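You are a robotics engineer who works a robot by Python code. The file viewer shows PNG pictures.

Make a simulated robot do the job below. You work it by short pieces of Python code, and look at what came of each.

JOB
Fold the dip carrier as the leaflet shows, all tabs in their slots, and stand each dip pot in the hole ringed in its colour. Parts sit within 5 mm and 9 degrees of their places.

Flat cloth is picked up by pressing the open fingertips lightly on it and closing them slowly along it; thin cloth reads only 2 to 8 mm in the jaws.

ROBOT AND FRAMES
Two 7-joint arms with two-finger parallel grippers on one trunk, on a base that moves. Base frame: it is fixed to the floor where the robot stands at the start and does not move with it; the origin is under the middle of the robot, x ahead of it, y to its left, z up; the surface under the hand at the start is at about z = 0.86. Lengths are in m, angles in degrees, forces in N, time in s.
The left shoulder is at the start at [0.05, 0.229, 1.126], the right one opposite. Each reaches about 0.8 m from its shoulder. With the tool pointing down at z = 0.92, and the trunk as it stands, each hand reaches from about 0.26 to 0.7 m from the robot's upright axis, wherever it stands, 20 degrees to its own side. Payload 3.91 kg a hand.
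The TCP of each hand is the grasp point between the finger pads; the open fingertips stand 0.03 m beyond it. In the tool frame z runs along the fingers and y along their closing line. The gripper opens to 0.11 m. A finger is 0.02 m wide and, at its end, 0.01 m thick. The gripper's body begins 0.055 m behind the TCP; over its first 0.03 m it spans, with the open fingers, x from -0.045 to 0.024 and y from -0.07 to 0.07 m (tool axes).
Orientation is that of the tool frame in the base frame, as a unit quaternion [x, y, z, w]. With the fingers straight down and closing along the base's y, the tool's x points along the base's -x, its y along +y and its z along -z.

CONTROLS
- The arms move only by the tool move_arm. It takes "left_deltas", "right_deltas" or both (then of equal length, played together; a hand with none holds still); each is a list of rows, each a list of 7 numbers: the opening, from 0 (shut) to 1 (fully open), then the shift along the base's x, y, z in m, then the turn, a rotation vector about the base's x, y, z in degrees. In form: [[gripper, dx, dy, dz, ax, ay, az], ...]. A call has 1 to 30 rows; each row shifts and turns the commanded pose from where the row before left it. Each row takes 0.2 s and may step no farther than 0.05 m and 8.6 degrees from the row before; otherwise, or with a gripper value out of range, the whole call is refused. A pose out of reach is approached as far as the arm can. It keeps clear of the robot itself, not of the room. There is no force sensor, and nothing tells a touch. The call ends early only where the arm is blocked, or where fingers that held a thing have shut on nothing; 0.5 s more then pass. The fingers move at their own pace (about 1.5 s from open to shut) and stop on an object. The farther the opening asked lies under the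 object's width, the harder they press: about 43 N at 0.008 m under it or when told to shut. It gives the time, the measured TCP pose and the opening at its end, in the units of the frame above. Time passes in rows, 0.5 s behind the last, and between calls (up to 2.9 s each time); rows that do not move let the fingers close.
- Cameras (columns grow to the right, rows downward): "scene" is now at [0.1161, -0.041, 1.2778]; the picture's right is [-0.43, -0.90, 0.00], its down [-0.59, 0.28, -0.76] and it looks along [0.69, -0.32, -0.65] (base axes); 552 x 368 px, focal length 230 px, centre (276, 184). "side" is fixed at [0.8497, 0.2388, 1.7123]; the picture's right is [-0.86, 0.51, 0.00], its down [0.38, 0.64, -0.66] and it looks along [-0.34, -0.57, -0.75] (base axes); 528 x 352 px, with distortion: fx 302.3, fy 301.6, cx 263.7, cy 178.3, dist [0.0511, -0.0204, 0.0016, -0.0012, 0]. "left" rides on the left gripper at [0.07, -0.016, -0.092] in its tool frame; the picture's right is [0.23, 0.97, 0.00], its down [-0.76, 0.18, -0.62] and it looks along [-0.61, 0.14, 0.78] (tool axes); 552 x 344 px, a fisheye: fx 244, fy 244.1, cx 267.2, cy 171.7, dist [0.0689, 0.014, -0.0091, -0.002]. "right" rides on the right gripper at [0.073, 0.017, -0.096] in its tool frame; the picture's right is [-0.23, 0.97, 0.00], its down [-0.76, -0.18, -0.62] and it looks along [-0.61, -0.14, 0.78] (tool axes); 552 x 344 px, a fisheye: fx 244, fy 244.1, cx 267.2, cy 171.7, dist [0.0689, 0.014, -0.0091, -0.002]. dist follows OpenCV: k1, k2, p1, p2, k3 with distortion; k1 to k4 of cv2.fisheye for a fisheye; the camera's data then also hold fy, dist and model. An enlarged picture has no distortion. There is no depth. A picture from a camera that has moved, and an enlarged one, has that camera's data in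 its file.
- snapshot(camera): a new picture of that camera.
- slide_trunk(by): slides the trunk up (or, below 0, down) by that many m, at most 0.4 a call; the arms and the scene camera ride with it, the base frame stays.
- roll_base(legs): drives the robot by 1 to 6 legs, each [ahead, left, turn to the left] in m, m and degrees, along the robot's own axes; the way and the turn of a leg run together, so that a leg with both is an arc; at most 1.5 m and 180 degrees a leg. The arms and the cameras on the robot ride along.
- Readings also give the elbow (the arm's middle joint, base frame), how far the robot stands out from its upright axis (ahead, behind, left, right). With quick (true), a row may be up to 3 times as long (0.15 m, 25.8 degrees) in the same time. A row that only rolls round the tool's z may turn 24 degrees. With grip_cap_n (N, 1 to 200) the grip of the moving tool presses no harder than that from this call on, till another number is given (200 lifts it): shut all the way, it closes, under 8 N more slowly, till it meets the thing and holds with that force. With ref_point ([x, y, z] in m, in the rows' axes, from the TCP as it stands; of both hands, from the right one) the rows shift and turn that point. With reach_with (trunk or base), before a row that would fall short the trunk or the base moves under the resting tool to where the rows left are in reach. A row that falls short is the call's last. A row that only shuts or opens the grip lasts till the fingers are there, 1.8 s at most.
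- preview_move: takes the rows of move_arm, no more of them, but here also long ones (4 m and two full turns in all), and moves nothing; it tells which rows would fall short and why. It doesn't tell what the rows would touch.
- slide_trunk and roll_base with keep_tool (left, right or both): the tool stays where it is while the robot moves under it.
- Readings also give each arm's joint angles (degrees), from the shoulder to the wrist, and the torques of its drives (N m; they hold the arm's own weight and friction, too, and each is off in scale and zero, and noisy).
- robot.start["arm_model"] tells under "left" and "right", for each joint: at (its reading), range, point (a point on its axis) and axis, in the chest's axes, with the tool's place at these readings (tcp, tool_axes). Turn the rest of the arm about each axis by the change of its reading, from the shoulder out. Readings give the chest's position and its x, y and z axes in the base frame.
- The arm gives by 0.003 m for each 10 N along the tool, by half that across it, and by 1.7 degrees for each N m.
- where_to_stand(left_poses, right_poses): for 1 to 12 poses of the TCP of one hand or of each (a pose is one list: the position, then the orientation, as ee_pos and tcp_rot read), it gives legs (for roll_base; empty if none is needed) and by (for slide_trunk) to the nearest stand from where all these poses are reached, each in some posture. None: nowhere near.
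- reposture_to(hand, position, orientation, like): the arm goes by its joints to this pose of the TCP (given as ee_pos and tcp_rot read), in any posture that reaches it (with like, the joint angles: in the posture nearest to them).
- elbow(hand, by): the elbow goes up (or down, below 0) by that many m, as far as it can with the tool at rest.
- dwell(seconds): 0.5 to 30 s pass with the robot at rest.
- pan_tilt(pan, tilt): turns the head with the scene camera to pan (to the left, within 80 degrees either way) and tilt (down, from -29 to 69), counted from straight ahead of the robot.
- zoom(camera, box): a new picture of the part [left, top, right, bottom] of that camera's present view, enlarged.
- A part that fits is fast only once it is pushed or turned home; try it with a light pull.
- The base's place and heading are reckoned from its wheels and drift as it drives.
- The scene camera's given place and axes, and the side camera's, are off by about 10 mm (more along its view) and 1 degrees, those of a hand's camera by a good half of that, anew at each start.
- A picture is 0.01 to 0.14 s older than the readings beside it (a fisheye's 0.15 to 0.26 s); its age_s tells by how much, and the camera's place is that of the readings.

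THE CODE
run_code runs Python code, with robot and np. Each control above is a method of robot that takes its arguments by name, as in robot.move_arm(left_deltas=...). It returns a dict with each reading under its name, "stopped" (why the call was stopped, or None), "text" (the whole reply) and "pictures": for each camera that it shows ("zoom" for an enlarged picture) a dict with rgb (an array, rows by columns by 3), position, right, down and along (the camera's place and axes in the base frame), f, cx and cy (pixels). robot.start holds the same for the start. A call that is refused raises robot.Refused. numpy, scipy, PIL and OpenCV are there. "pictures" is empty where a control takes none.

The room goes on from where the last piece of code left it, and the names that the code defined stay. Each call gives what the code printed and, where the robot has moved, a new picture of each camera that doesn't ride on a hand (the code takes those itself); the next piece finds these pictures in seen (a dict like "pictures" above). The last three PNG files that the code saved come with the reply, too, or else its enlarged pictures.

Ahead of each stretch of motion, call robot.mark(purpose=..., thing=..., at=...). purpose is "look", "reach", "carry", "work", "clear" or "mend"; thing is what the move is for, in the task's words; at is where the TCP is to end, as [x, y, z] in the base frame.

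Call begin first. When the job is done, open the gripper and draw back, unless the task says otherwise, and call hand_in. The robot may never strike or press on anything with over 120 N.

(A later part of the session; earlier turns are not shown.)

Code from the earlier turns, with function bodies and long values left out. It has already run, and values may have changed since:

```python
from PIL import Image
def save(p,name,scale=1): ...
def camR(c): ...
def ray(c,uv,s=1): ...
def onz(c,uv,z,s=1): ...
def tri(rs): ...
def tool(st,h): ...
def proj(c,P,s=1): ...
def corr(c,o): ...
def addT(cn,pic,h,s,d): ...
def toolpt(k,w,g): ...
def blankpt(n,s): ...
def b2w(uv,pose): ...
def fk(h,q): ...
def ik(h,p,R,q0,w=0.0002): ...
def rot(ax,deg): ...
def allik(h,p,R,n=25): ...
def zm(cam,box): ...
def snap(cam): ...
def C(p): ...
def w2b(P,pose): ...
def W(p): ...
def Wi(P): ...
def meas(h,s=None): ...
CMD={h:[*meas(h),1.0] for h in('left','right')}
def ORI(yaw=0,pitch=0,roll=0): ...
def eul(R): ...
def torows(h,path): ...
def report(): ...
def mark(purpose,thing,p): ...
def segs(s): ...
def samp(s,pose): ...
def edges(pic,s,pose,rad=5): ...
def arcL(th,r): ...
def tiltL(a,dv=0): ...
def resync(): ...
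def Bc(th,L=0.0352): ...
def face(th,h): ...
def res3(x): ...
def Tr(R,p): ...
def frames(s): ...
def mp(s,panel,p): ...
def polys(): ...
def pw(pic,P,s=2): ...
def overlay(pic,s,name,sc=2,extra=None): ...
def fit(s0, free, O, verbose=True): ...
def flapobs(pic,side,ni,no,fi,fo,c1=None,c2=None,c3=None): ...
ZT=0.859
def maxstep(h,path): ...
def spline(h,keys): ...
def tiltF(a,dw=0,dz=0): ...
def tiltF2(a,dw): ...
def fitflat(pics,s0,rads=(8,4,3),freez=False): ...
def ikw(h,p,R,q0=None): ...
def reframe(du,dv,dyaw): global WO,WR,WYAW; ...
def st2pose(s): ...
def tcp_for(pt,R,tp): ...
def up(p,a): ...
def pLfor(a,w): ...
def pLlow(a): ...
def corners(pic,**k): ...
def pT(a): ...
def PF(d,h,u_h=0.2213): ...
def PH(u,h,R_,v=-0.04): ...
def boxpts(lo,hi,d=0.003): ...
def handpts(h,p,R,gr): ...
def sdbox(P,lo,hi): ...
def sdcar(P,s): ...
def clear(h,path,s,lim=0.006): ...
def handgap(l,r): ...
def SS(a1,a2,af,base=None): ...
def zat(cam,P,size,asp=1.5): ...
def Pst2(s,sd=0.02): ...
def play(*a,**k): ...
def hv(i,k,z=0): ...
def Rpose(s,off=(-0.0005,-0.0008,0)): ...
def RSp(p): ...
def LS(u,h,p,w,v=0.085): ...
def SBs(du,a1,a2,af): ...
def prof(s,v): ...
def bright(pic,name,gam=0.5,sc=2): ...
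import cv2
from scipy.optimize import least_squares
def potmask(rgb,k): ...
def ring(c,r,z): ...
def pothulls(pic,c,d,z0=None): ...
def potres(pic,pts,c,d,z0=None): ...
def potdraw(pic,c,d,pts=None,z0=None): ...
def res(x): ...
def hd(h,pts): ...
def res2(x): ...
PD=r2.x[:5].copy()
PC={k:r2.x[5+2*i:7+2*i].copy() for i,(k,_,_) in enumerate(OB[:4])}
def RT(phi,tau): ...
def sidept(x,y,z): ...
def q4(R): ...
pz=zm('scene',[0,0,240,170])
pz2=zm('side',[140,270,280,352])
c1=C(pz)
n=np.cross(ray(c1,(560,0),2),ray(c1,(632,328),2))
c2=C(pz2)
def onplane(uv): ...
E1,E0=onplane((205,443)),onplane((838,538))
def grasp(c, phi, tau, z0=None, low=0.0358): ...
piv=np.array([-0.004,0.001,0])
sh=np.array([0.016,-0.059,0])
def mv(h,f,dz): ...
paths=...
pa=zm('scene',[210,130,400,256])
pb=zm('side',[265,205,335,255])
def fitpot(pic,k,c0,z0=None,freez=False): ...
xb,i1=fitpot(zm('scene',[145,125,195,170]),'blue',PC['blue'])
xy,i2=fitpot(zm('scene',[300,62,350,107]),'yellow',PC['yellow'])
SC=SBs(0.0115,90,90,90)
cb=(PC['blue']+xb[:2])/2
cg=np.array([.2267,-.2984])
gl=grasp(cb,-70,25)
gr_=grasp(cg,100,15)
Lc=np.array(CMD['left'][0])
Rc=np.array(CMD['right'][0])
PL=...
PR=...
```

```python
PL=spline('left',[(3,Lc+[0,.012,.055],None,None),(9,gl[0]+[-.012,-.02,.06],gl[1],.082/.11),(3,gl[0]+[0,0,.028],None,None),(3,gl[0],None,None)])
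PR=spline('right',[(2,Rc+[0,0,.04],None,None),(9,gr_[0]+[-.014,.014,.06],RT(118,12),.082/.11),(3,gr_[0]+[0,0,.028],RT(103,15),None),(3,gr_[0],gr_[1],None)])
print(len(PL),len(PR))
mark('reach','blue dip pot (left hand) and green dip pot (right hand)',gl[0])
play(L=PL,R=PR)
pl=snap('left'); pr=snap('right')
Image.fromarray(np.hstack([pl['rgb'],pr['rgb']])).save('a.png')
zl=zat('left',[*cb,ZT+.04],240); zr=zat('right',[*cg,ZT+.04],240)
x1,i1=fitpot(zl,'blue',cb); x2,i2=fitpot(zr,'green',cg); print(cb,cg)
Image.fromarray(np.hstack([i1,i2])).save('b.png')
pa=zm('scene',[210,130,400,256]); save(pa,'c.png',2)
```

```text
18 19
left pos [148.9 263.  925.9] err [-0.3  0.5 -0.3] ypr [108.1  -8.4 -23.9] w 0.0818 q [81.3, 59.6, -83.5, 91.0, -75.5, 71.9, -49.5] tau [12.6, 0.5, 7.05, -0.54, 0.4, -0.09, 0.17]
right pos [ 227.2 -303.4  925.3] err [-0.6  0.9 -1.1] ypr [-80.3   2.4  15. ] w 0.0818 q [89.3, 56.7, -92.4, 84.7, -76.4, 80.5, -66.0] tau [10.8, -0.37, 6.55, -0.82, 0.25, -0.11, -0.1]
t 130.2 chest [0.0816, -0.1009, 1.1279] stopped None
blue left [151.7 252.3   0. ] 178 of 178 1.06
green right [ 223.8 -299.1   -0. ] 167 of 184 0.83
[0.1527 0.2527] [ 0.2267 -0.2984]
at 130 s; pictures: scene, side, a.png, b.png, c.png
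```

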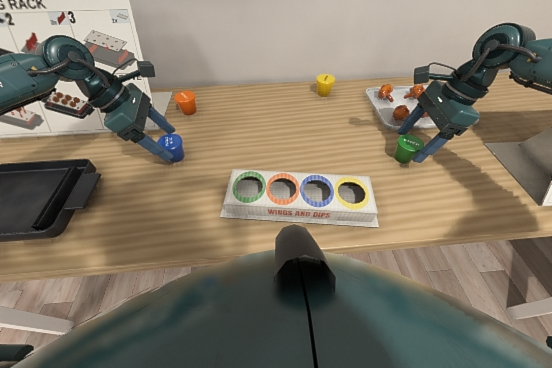

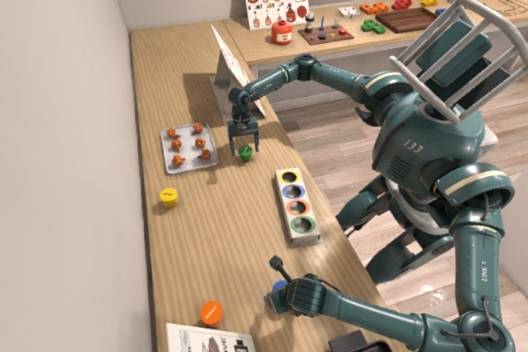

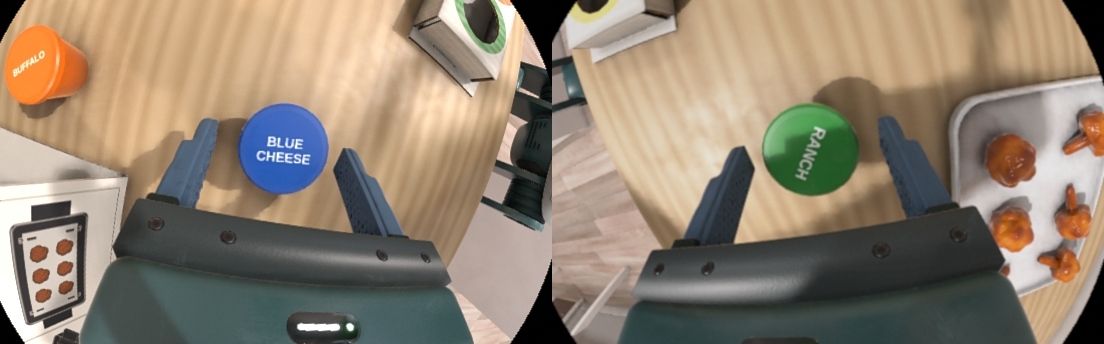

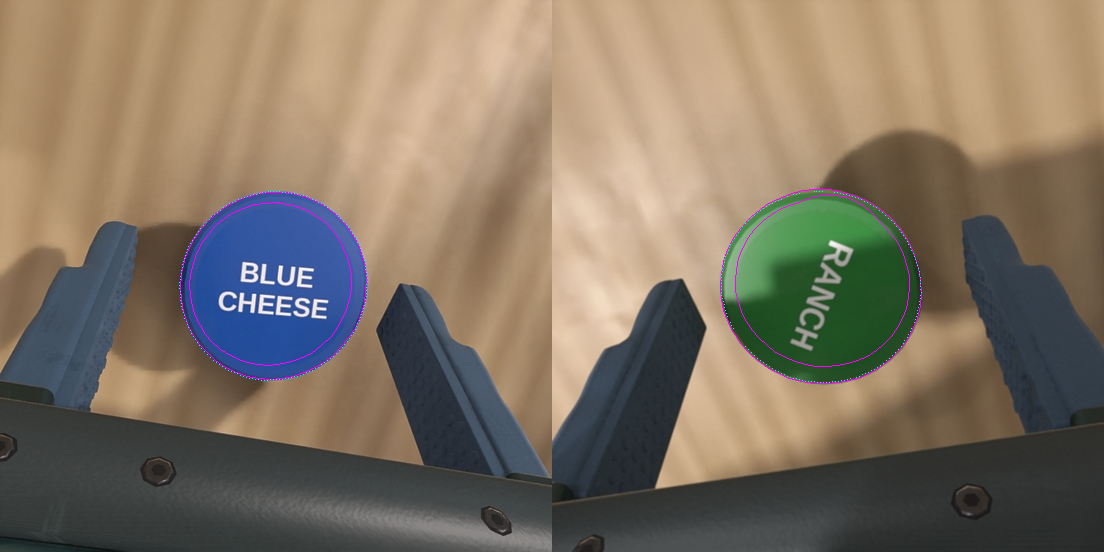

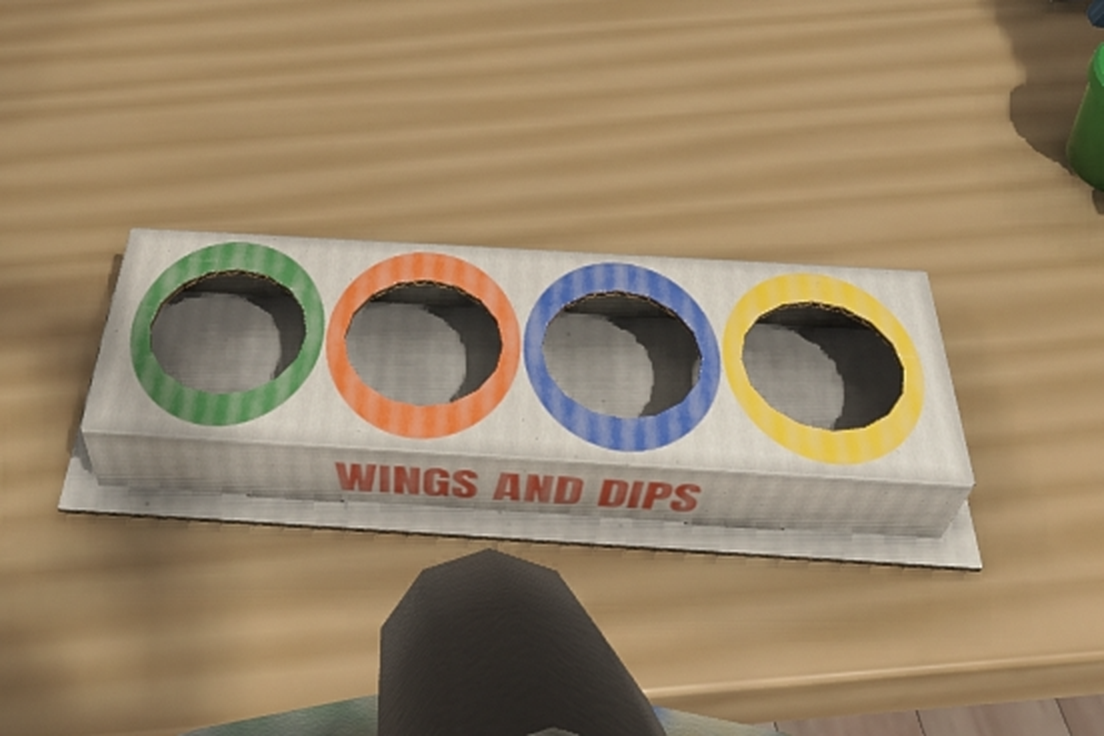

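```python
a=zm('scene',[140,122,200,170]); b=zm('scene',[380,122,440,170]); c=zm('side',[225,135,270,170])
Image.fromarray(np.hstack([a['rgb'],b['rgb']])).resize((1656,552),Image.LANCZOS).save('a.png'); save(c,'b.png',2)
ZTOP=ZT+0.0366
HK={'green':0.1019,'orange':0.034,'blue':-0.034,'yellow':-0.1019}
def holes(x): return {k:np.array([x[0],x[1]])+v*np.array([-np.sin(np.radians(x[2])),np.cos(np.radians(x[2]))]) for k,v in HK.items()}
from scipy.ndimage import map_coordinates
def rectify(pic,c,half=(0.07,0.17),res=0.00025,z=None):
    z=ZTOP if z is None else z
    us=np.arange(half[0],-half[0],-res); vs=np.arange(half[1],-half[1],-res); U,V=np.meshgrid(us,vs,indexing='ij')
    uv=pw(pic,np.c_[U.ravel()+c[0],V.ravel()+c[1],np.full(U.size,z)],1)-0.5
    im=cv2.remap(pic['rgb'],uv[:,0].reshape(U.shape).astype(np.float32),uv[:,1].reshape(U.shape).astype(np.float32),cv2.INTER_LINEAR)
    return im,U+c[0],V+c[1]
def ringfit(pic,c0):
    c=np.array(c0,float)
    for it in range(3):
        pts=[]
        for th in np.r_[np.arange(-55,56,5),np.arange(125,236,5)]+4:
            e=np.array([np.cos(np.radians(th)),np.sin(np.radians(th))]); rs=np.arange(0.031,0.0435,0.0001)
            uv=pw(pic,np.c_[c+rs[:,None]*e,np.full(len(rs),ZTOP)],1)-0.5
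            col=np.array([map_coordinates(pic['rgb'][...,i].astype(float),[uv[:,1],uv[:,0]],order=1) for i in range(3)]); sat=(col.max(0)-col.min(0))/(col.max(0)+1)
            if sat[:8].mean()>sat[-8:].mean()+0.15 and sat[-8:].mean()<0.2:
                j=np.where(sat>(sat[:8].mean()+sat[-8:].mean())/2)[0].max(); pts.append(c+rs[j]*e)
        pts=np.array(pts); R2=rot('z',-4)[:2,:2]
        rr=least_squares(lambda y:(np.linalg.norm(((pts-y[:2])@R2.T)/y[2:],axis=1)-1)*36,np.r_[c,0.039,0.034],x_scale=.001,loss='soft_l1',f_scale=.2); c=rr.x[:2]
    return rr.x,len(pts)
HX=np.array([0.0665,-0.0555,3.7]); H0=holes(HX)
pb=zm('side',[245,165,365,250])
for k in HK:
    print(k,(H0[k]*1000).round(1),*[((v[0]*1000).round(1),v[1]) for v in (ringfit(pa,H0[k]),ringfit(pb,H0[k]))])
Image.fromarray(np.vstack([rectify(pa,HX)[0],rectify(pb,HX)[0]])).save('c.png')
```

```text
green [59.9 46.2] (array([60.4, 45.6, 39.7, 33.1]), 36) (array([60. , 46. , 39.4, 32.5]), 26)
orange [ 64.3 -21.6] (array([ 65. , -22.2,  40. ,  33.6]), 46) (array([ 64.6, -21.7,  39.8,  33.6]), 46)
blue [ 68.7 -89.4] (array([ 69.5, -90.2,  39.4,  32.9]), 43) (array([ 69.4, -89.6,  39. ,  32.5]), 38)
yellow [  73.1 -157.2] (array([  74.1, -157.9,   40.1,   33.5]), 46) (array([  74. , -157.2,   39.8,   33.5]), 46)
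at 130 s; pictures: a.png, b.png, c.png
```

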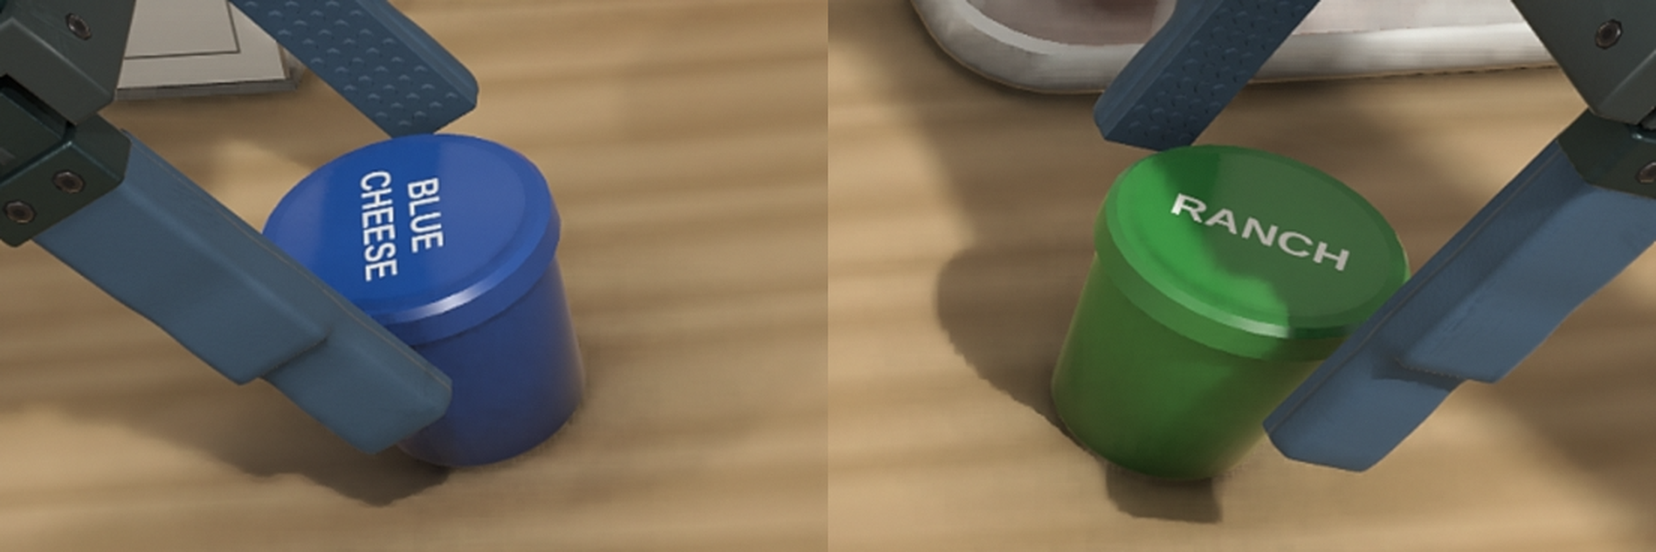

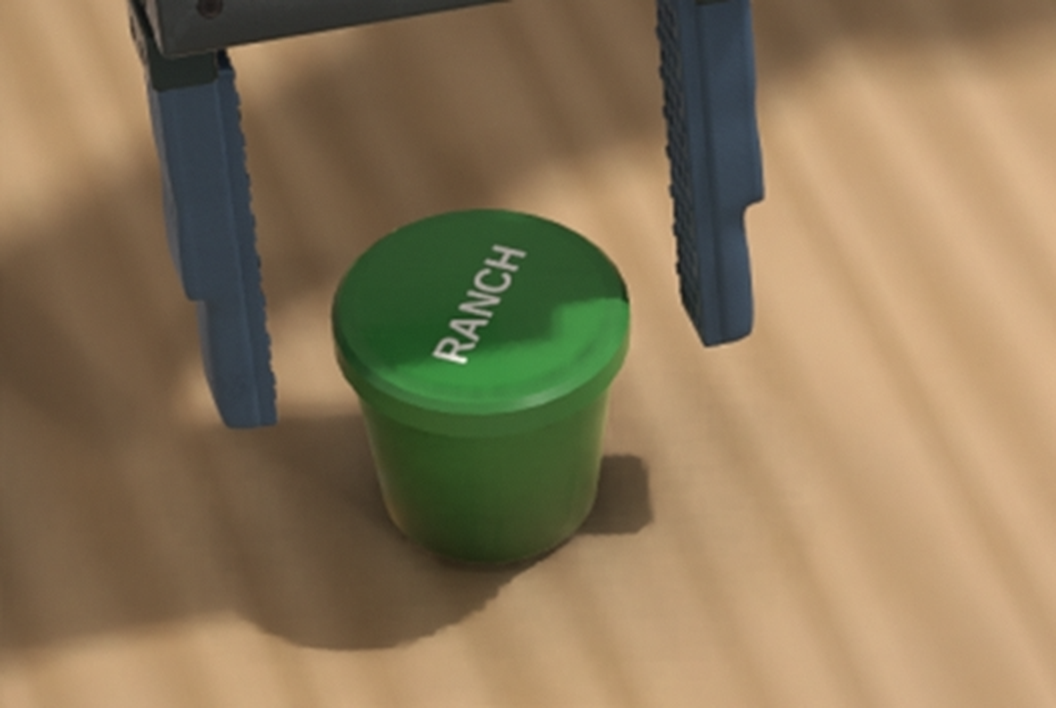

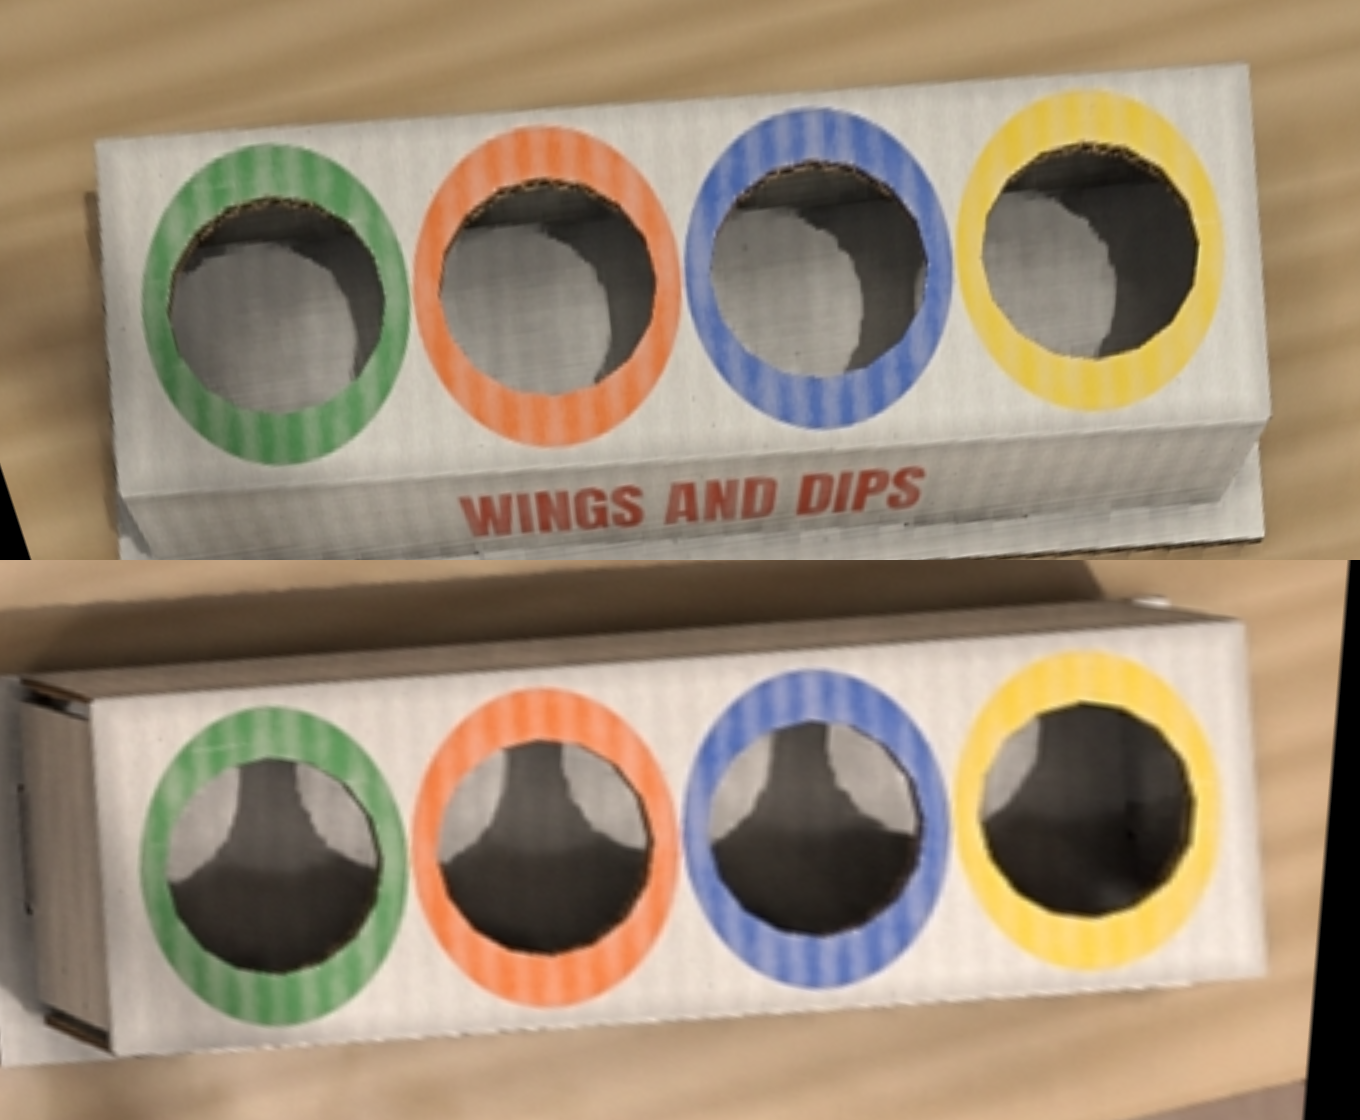

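```python
HC={'green':np.array([.0602,.0458]),'orange':np.array([.0648,-.0220]),'blue':np.array([.0694,-.0899]),'yellow':np.array([.0740,-.1575])}
play(L=spline('left',[(1,None,None,0.4)]),R=spline('right',[(1,None,None,0.4)]),grip_cap_n=15)
zl=zat('left',[*cb,ZT+.04],240); zr=zat('right',[*cg,ZT+.04],240)
x1,i1=fitpot(zl,'blue',cb); x2,i2=fitpot(zr,'green',cg)
x3,i3=fitpot(zm('side',[225,135,270,170]),'green',cg)
x4,i4=fitpot(zm('scene',[380,122,440,170]),'green',cg)
Image.fromarray(np.hstack([i1,i2])).save('a.png')
a=zm('scene',[140,122,200,170])
Image.fromarray(np.hstack([potdraw(a,cb,PD),i4])).resize((1656,552),Image.LANCZOS).save('b.png')
```

```text
left pos [148.9 262.9 926.1] err [-0.3  0.4 -0.1] ypr [108.1  -8.6 -23.9] w 0.0557 q [81.3, 59.6, -83.5, 91.1, -75.5, 71.8, -49.5] tau [12.21, 0.85, 7.06, -0.73, 0.41, -0.17, 0.16]
right pos [ 227.3 -303.5  925.1] err [-0.4  0.8 -1.3] ypr [-80.3   2.4  14.8] w 0.0553 q [89.3, 56.7, -92.4, 84.7, -76.5, 80.4, -66.0] tau [11.15, 0.37, 6.59, -0.17, 0.31, -0.06, -0.05]
t 132.7 chest [0.0816, -0.1009, 1.1279] stopped None
blue left [153.5 253.    0. ] 52 of 160 0.63
green right [ 224.4 -299.2   -0. ] 166 of 186 0.71
green side [ 226.4 -297.8   -0. ] 57 of 157 0.6
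green scene [ 227.8 -298.7   -0. ] 57 of 172 0.35
at 133 s; pictures: scene, side, a.png, b.png
```

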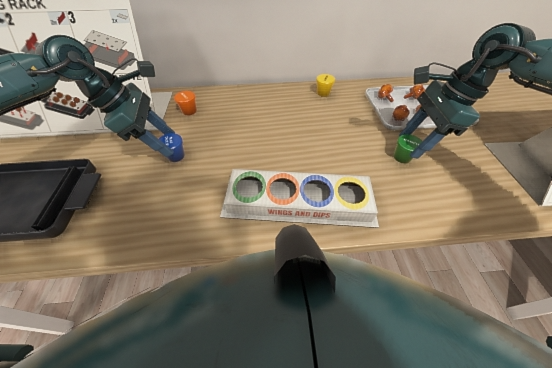

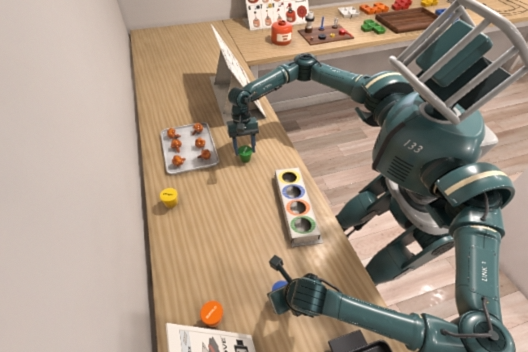

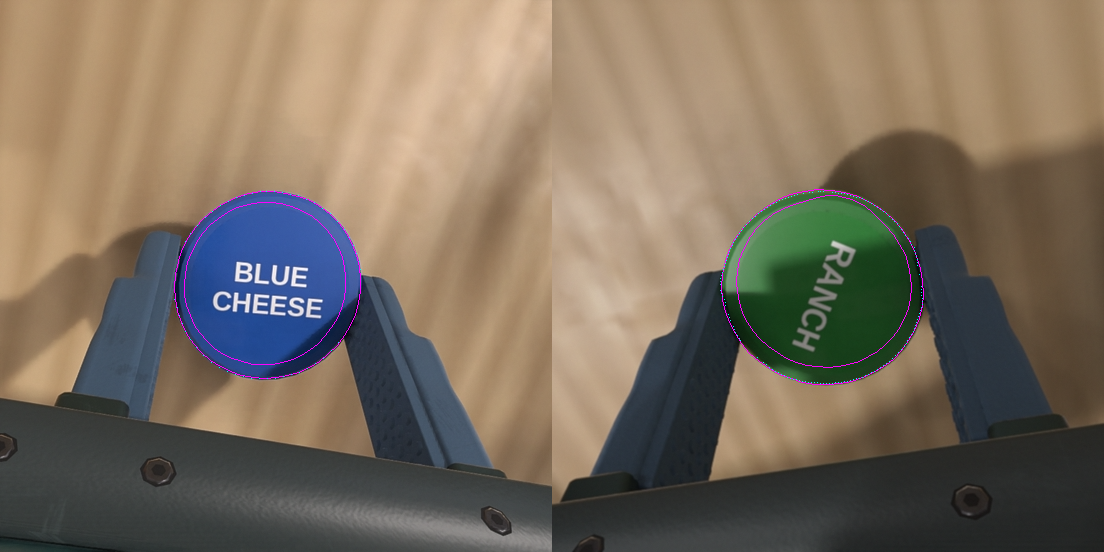

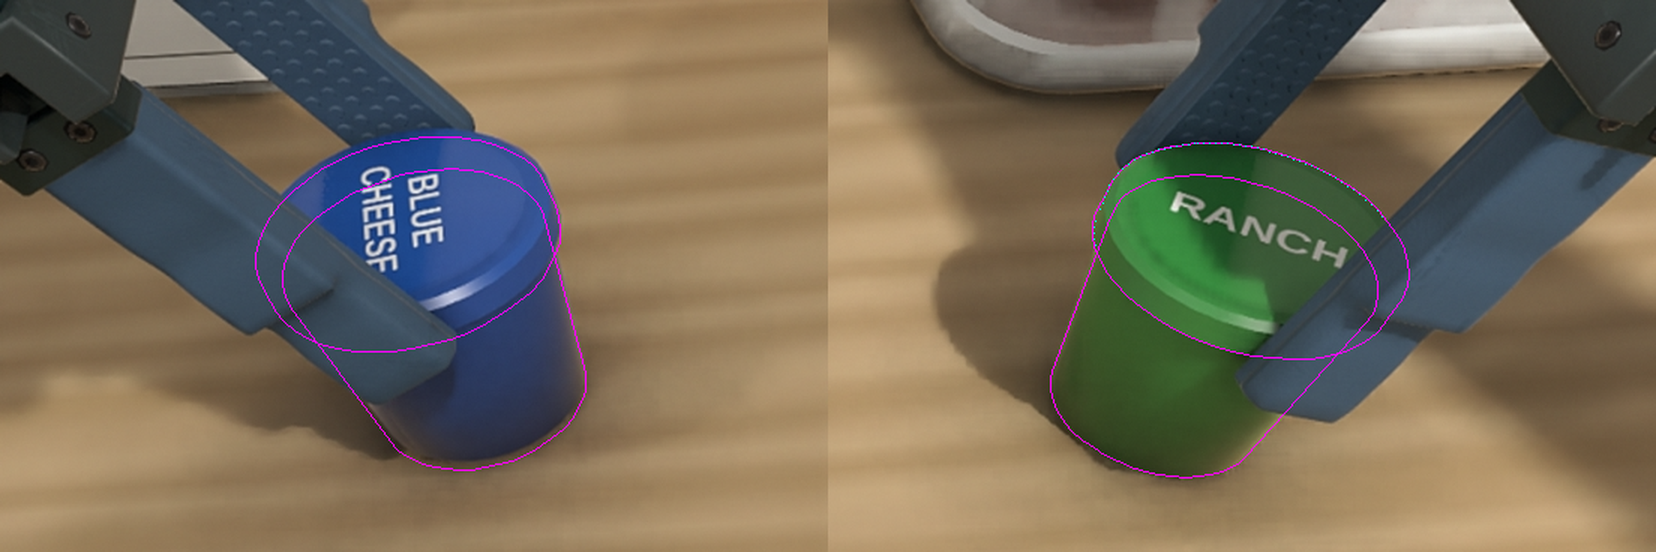

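```python
def inhand(h,c):
    p_=meas(h)[0]; return CMD[h][1].T@(np.array([c[0],c[1],ZT])-p_)
tpL=inhand('left',[.1545,.2534]); tpR=inhand('right',[.2271,-.2982]); print(tpL,tpR)
def at(c,h,R_,tp): return tcp_for([c[0],c[1],ZT+h],R_,tp)
Rb=RT(-75,25); Lc=np.array(CMD['left'][0])
PL=spline('left',[(3,Lc+[-.003,-.012,.05],None,None),(10,at(HC['blue']+[.004,.018],.066,Rb,tpL),Rb,None),(2,at(HC['blue'],.048,Rb,tpL),None,None),(2,at(HC['blue'],.032,Rb,tpL),None,None)])
for a in PL: print(np.round(np.array(a[0])+a[1]@tpL-[0,0,ZT],3),round(handgap(a,CMD['right']),3))
mark('carry','blue dip pot',at(HC['blue'],.003,Rb,tpL))
play(L=PL)
a=zm('scene',[285,145,355,215]); b=zm('side',[270,165,320,205]); c=snap('left')
x,i1=fitpot(a,'blue',HC['blue'],ZT+.032)
Image.fromarray(potdraw(a,HC['blue'],PD,None,ZT+.032)).resize((1104,736),Image.LANCZOS).save('a.png')
Image.fromarray(potdraw(b,HC['blue'],PD,None,ZT+.032)).resize((1056,708),Image.LANCZOS).save('b.png'); save(c,'c.png',2)
```

```text
[-0.0185 -0.002   0.0654] [-0.012   0.0007  0.0652]
[0.154 0.251 0.012] 0.433
[0.153 0.247 0.036] 0.43
[0.152 0.241 0.05 ] 0.427
[0.149 0.228 0.053] 0.415
[0.143 0.204 0.056] 0.394
[0.134 0.172 0.059] 0.364
[0.125 0.134 0.061] 0.33
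[0.114 0.092 0.062] 0.294
[0.104 0.05  0.064] 0.259
[0.093 0.01  0.065] 0.224
[ 0.085 -0.025  0.065] 0.195
[ 0.078 -0.054  0.066] 0.174
[ 0.073 -0.072  0.066] 0.161
[ 0.071 -0.084  0.059] 0.152
[ 0.069 -0.09   0.048] 0.146
[ 0.069 -0.09   0.038] 0.144
[ 0.069 -0.09   0.032] 0.142
left pos [ 65.8 -78.7 956.3] err [ 1.1  1.3 -1.8] ypr [103.6  -6.5 -24.4] w 0.0557 q [89.5, 20.6, -89.0, 110.5, -93.8, 66.0, 8.2] tau [12.54, -0.9, 7.15, -1.35, -0.04, -0.39, 0.19]
right pos [ 227.3 -303.5  925.1] err [-0.4  0.8 -1.3] ypr [-80.3   2.4  14.8] w 0.0553 q [91.0, 56.6, -94.6, 84.7, -75.4, 79.8, -66.2] tau [11.06, -0.05, 6.61, -0.51, 0.35, -0.08, -0.06]
t 136.5 chest [0.0806, -0.1016, 1.1266] stopped None
blue scene [ 51.1 -89.2   0. ] 9 of 154 0.92
at 137 s; pictures: scene, side, a.png, b.png, c.png
```

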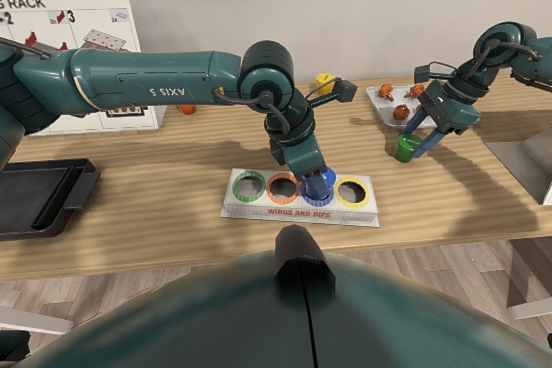

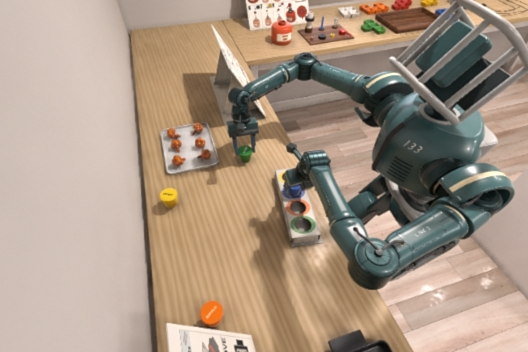

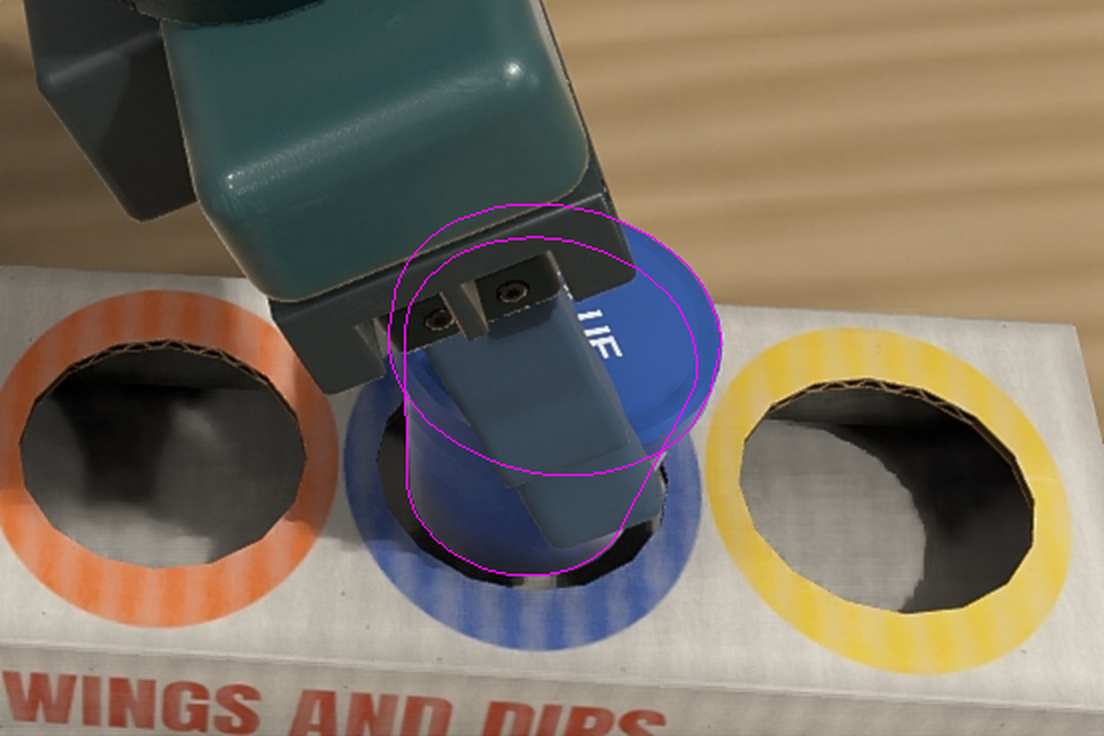

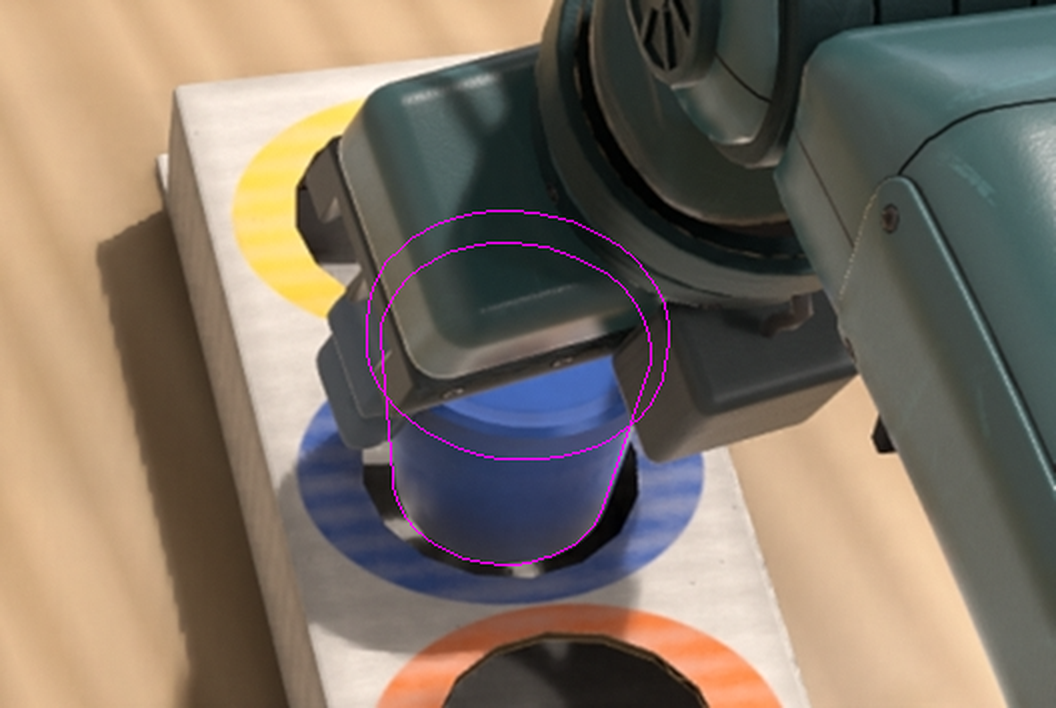

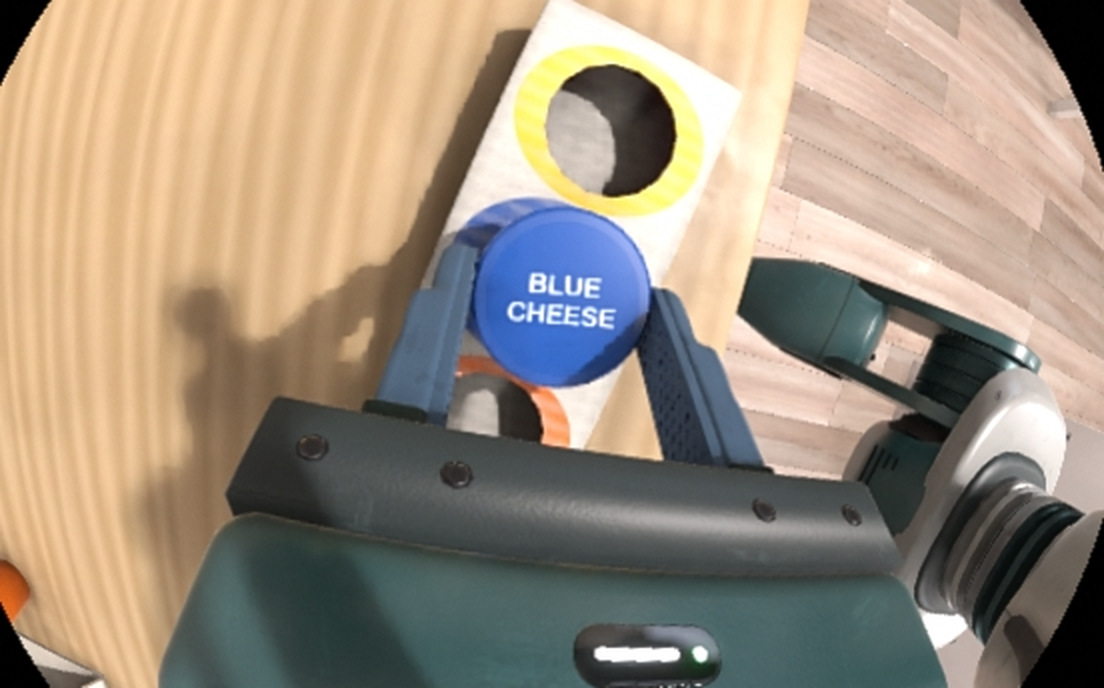

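```python
pm,Rm_=meas('left')[:2]
P=Wi(tri([(C(a)['position'],ray(C(a),(137,220),2)),(C(b)['position'],ray(C(b),(655,462),2))])); print('rear box corner, tool frame',Rm_.T@(P-pm))
play(L=spline('left',[(4,at(HC['blue'],.0038,Rb,tpL),None,None)]))
mark('clear','blue dip pot',np.array(CMD['left'][0])+[0,0,.03])
play(L=spline('left',[(1,None,None,.076/.11)]))
a=zm('scene',[285,155,355,225]); save(a,'a.png',2)
co=PC['orange'].copy()
xo,io=fitpot(pz,'orange',co) if False else (None,None)
go=grasp(co,55,40); Lc=np.array(CMD['left'][0]); ez=go[1][:,2]
PL=spline('left',[(2,Lc+[0,.004,.032],None,None),(16,go[0]-.06*ez+[-.012,-.012,.015],RT(48,39),None),(3,go[0]-.026*ez+[0,0,.006],go[1],None),(3,go[0],None,None)])
Rg=RT(96,15); Rc=np.array(CMD['right'][0])
PR=[tuple(CMD['right'])]*9+spline('right',[(3,Rc+[-.004,.01,.055],None,None),(11,at(HC['green']+[.006,-.018],.076,Rg,tpR),Rg,None),(2,at(HC['green'],.055,Rg,tpR),None,None),(3,at(HC['green'],.032,Rg,tpR),None,None)])
nS=np.array([-(E1-E0)[1],(E1-E0)[0],0]); nS/=np.linalg.norm(nS)
def standgap(q): return min(((E0-P)@nS).min() for P in handpts('left',np.array(q[0]),q[1],q[2]).values())
print(len(PL),len(PR))
for i in range(max(len(PL),len(PR))):
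    l,r_=PL[min(i,len(PL)-1)],PR[min(i,len(PR)-1)]
    print(i,np.round(l[0],3),np.round(np.array(r_[0])+r_[1]@tpR-[0,0,ZT],3),round(handgap(l,r_),3),round(standgap(l),3))
play(L=PL,R=PR,preview=True); print(ikw('left',*go))
```

```text
rear box corner, tool frame [-0.0452 -0.0053 -0.0407]
left pos [ 65.3 -78.  929. ] err [ 0.6  1.9 -0.9] ypr [103.6  -6.5 -24.5] w 0.0557 q [86.7, 20.7, -91.3, 110.4, -97.4, 63.8, 8.2] tau [11.93, -1.05, 6.52, -0.63, -0.09, -0.42, 0.19]
right pos [ 227.3 -303.5  925.1] err [-0.4  0.8 -1.3] ypr [-80.3   2.4  14.8] w 0.0553 q [91.0, 56.6, -94.6, 84.7, -75.4, 79.8, -66.2] tau [11.02, -0.38, 6.64, -0.58, 0.32, -0.09, -0.06]
t 137.7 chest [0.0805, -0.1016, 1.1266] stopped None
left pos [ 65.2 -78.2 929. ] err [ 0.5  1.8 -0.9] ypr [103.6  -6.5 -24.5] w 0.0758 q [86.7, 20.7, -91.3, 110.4, -97.5, 63.8, 8.3] tau [12.54, -0.37, 6.89, -0.75, 0.01, -0.29, 0.16]
right pos [ 227.3 -303.5  925.1] err [-0.4  0.8 -1.3] ypr [-80.3   2.4  14.8] w 0.0553 q [91.0, 56.6, -94.6, 84.7, -75.4, 79.8, -66.2] tau [11.21, -0.35, 6.59, -0.49, 0.32, -0.03, -0.05]
t 138.5 chest [0.0805, -0.1016, 1.1266] stopped None
29 28
0 [ 0.065 -0.079  0.945] [ 0.228 -0.299  0.001] 0.14 0.281
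1 [ 0.065 -0.076  0.962] [ 0.228 -0.299  0.001] 0.146 0.278
2 [ 0.066 -0.072  0.965] [ 0.228 -0.299  0.001] 0.149 0.274
3 [ 0.069 -0.065  0.967] [ 0.228 -0.299  0.001] 0.154 0.267
4 [ 0.074 -0.056  0.969] [ 0.228 -0.299  0.001] 0.161 0.259
5 [ 0.081 -0.046  0.971] [ 0.228 -0.299  0.001] 0.171 0.249
6 [ 0.09  -0.033  0.973] [ 0.228 -0.299  0.001] 0.181 0.237
7 [ 0.099 -0.019  0.975] [ 0.228 -0.299  0.001] 0.19 0.221
8 [ 0.111 -0.004  0.976] [ 0.228 -0.299  0.001] 0.201 0.205
9 [0.123 0.013 0.978] [ 0.227 -0.298  0.015] 0.211 0.19
10 [0.136 0.03  0.979] [ 0.226 -0.294  0.04 ] 0.221 0.175
11 [0.149 0.048 0.98 ] [ 0.224 -0.289  0.056] 0.225 0.163
12 [0.164 0.067 0.981] [ 0.218 -0.278  0.06 ] 0.22 0.152
13 [0.178 0.086 0.982] [ 0.208 -0.258  0.063] 0.208 0.143
14 [0.193 0.105 0.983] [ 0.194 -0.23   0.066] 0.189 0.136
15 [0.208 0.124 0.983] [ 0.177 -0.197  0.068] 0.164 0.131
16 [0.222 0.143 0.984] [ 0.158 -0.16   0.071] 0.137 0.123
17 [0.236 0.161 0.984] [ 0.138 -0.121  0.072] 0.11 0.11
18 [0.25  0.178 0.985] [ 0.119 -0.082  0.074] 0.1 0.098
19 [0.263 0.194 0.985] [ 0.101 -0.046  0.075] 0.113 0.088
20 [0.275 0.209 0.985] [ 0.085 -0.015  0.075] 0.124 0.079
21 [0.286 0.223 0.985] [0.073 0.011 0.076] 0.131 0.069
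22 [0.296 0.235 0.985] [0.066 0.028 0.076] 0.138 0.06
23 [0.305 0.247 0.978] [0.062 0.04  0.068] 0.142 0.051
24 [0.314 0.257 0.964] [0.06  0.046 0.055] 0.151 0.043
25 [0.32  0.265 0.95 ] [0.06  0.046 0.045] 0.16 0.037
26 [0.325 0.272 0.939] [0.06  0.046 0.036] 0.168 0.031
27 [0.328 0.277 0.929] [0.06  0.046 0.032] 0.176 0.027
28 [0.33  0.279 0.924] [0.06  0.046 0.032] 0.18 0.025
every row is in reach
(array([  88.,   20.,  -98.,   54., -127.,   78.,   88.]), np.float64(0.0), np.float64(0.0))
at 139 s; pictures: scene, side, a.png
```

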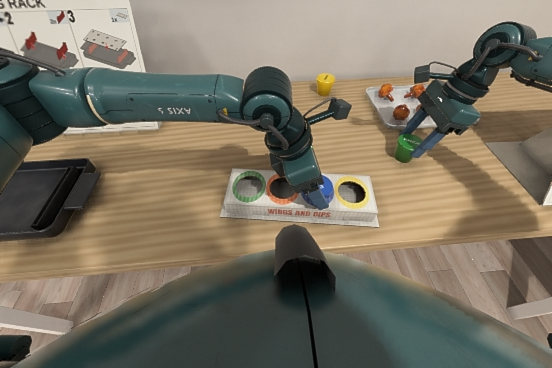

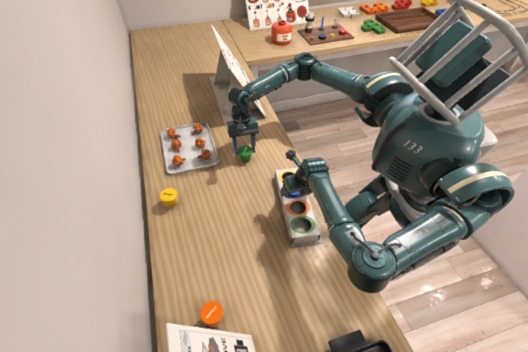

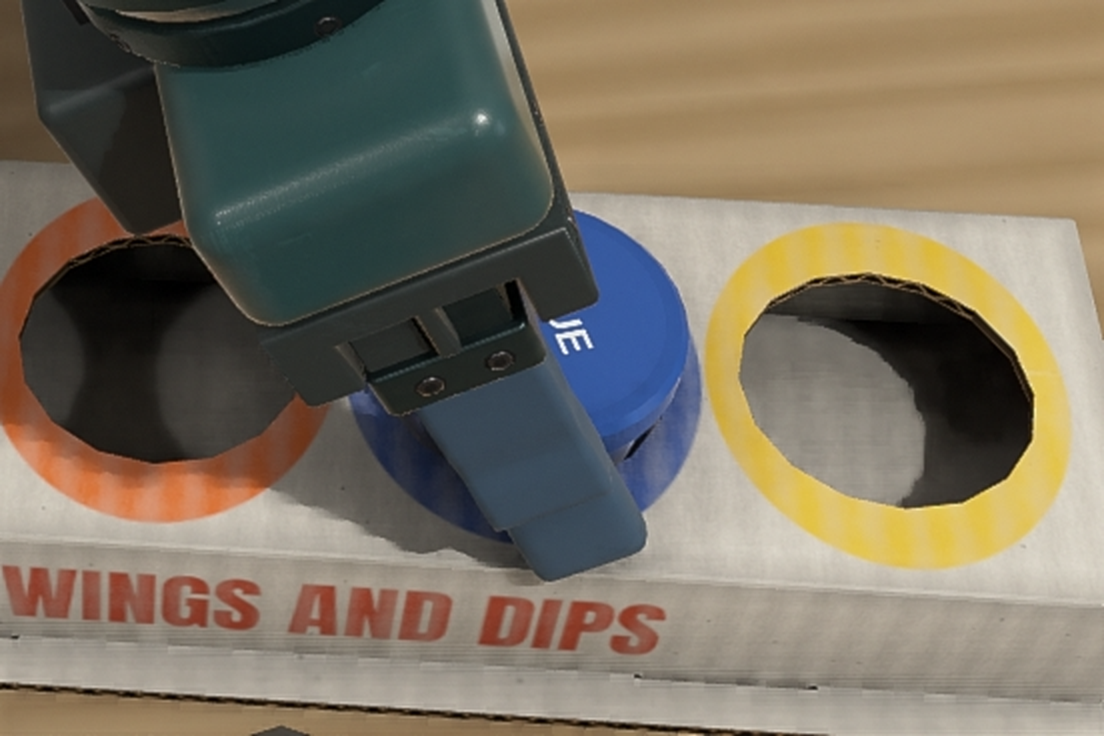

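```python
PR=[tuple(CMD['right'])]*2+PR
mark('carry','green dip pot (right hand), while the left reaches for the orange dip pot',at(HC['green'],.003,Rg,tpR))
play(L=PL,R=PR)
a=zm('scene',[210,140,290,215]); b=zm('side',[280,200,330,245]); c=snap('left')
Image.fromarray(np.hstack([potdraw(a,HC['green'],PD,None,ZT+.032)[:354],potdraw(b,HC['green'],PD,None,ZT+.032)[:354]])).resize((1620,531),Image.LANCZOS).save('a.png')
zl=zat('left',[*co,ZT+.04],240); x1,i1=fitpot(zl,'orange',co); print(co)
Image.fromarray(i1).save('b.png'); save(c,'c.png',2)
```

```text
left pos [331.3 278.9 922.9] err [ 1.4 -0.1 -1.3] ypr [-118.1  -21.4   34.7] w 0.0758 q [86.8, 20.3, -95.5, 53.9, -129.1, 79.0, 88.0] tau [17.13, 0.06, 5.01, -1.26, -0.55, 0.13, 0.17]
right pos [ 58.9  39.8 956.7] err [-1.1 -0.7 -0.4] ypr [-84.    1.2  14.9] w 0.0553 q [97.5, 14.7, -95.2, 102.8, -83.7, 70.2, -1.0] tau [11.33, 0.31, 7.02, -1.13, 0.05, -0.24, -0.03]
t 145.0 chest [0.0826, -0.1013, 1.1246] stopped None
orange left [337.4 289.2   0. ] 159 of 178 0.62
[0.3375 0.2899]
at 145 s; pictures: scene, side, a.png, b.png, c.png
```

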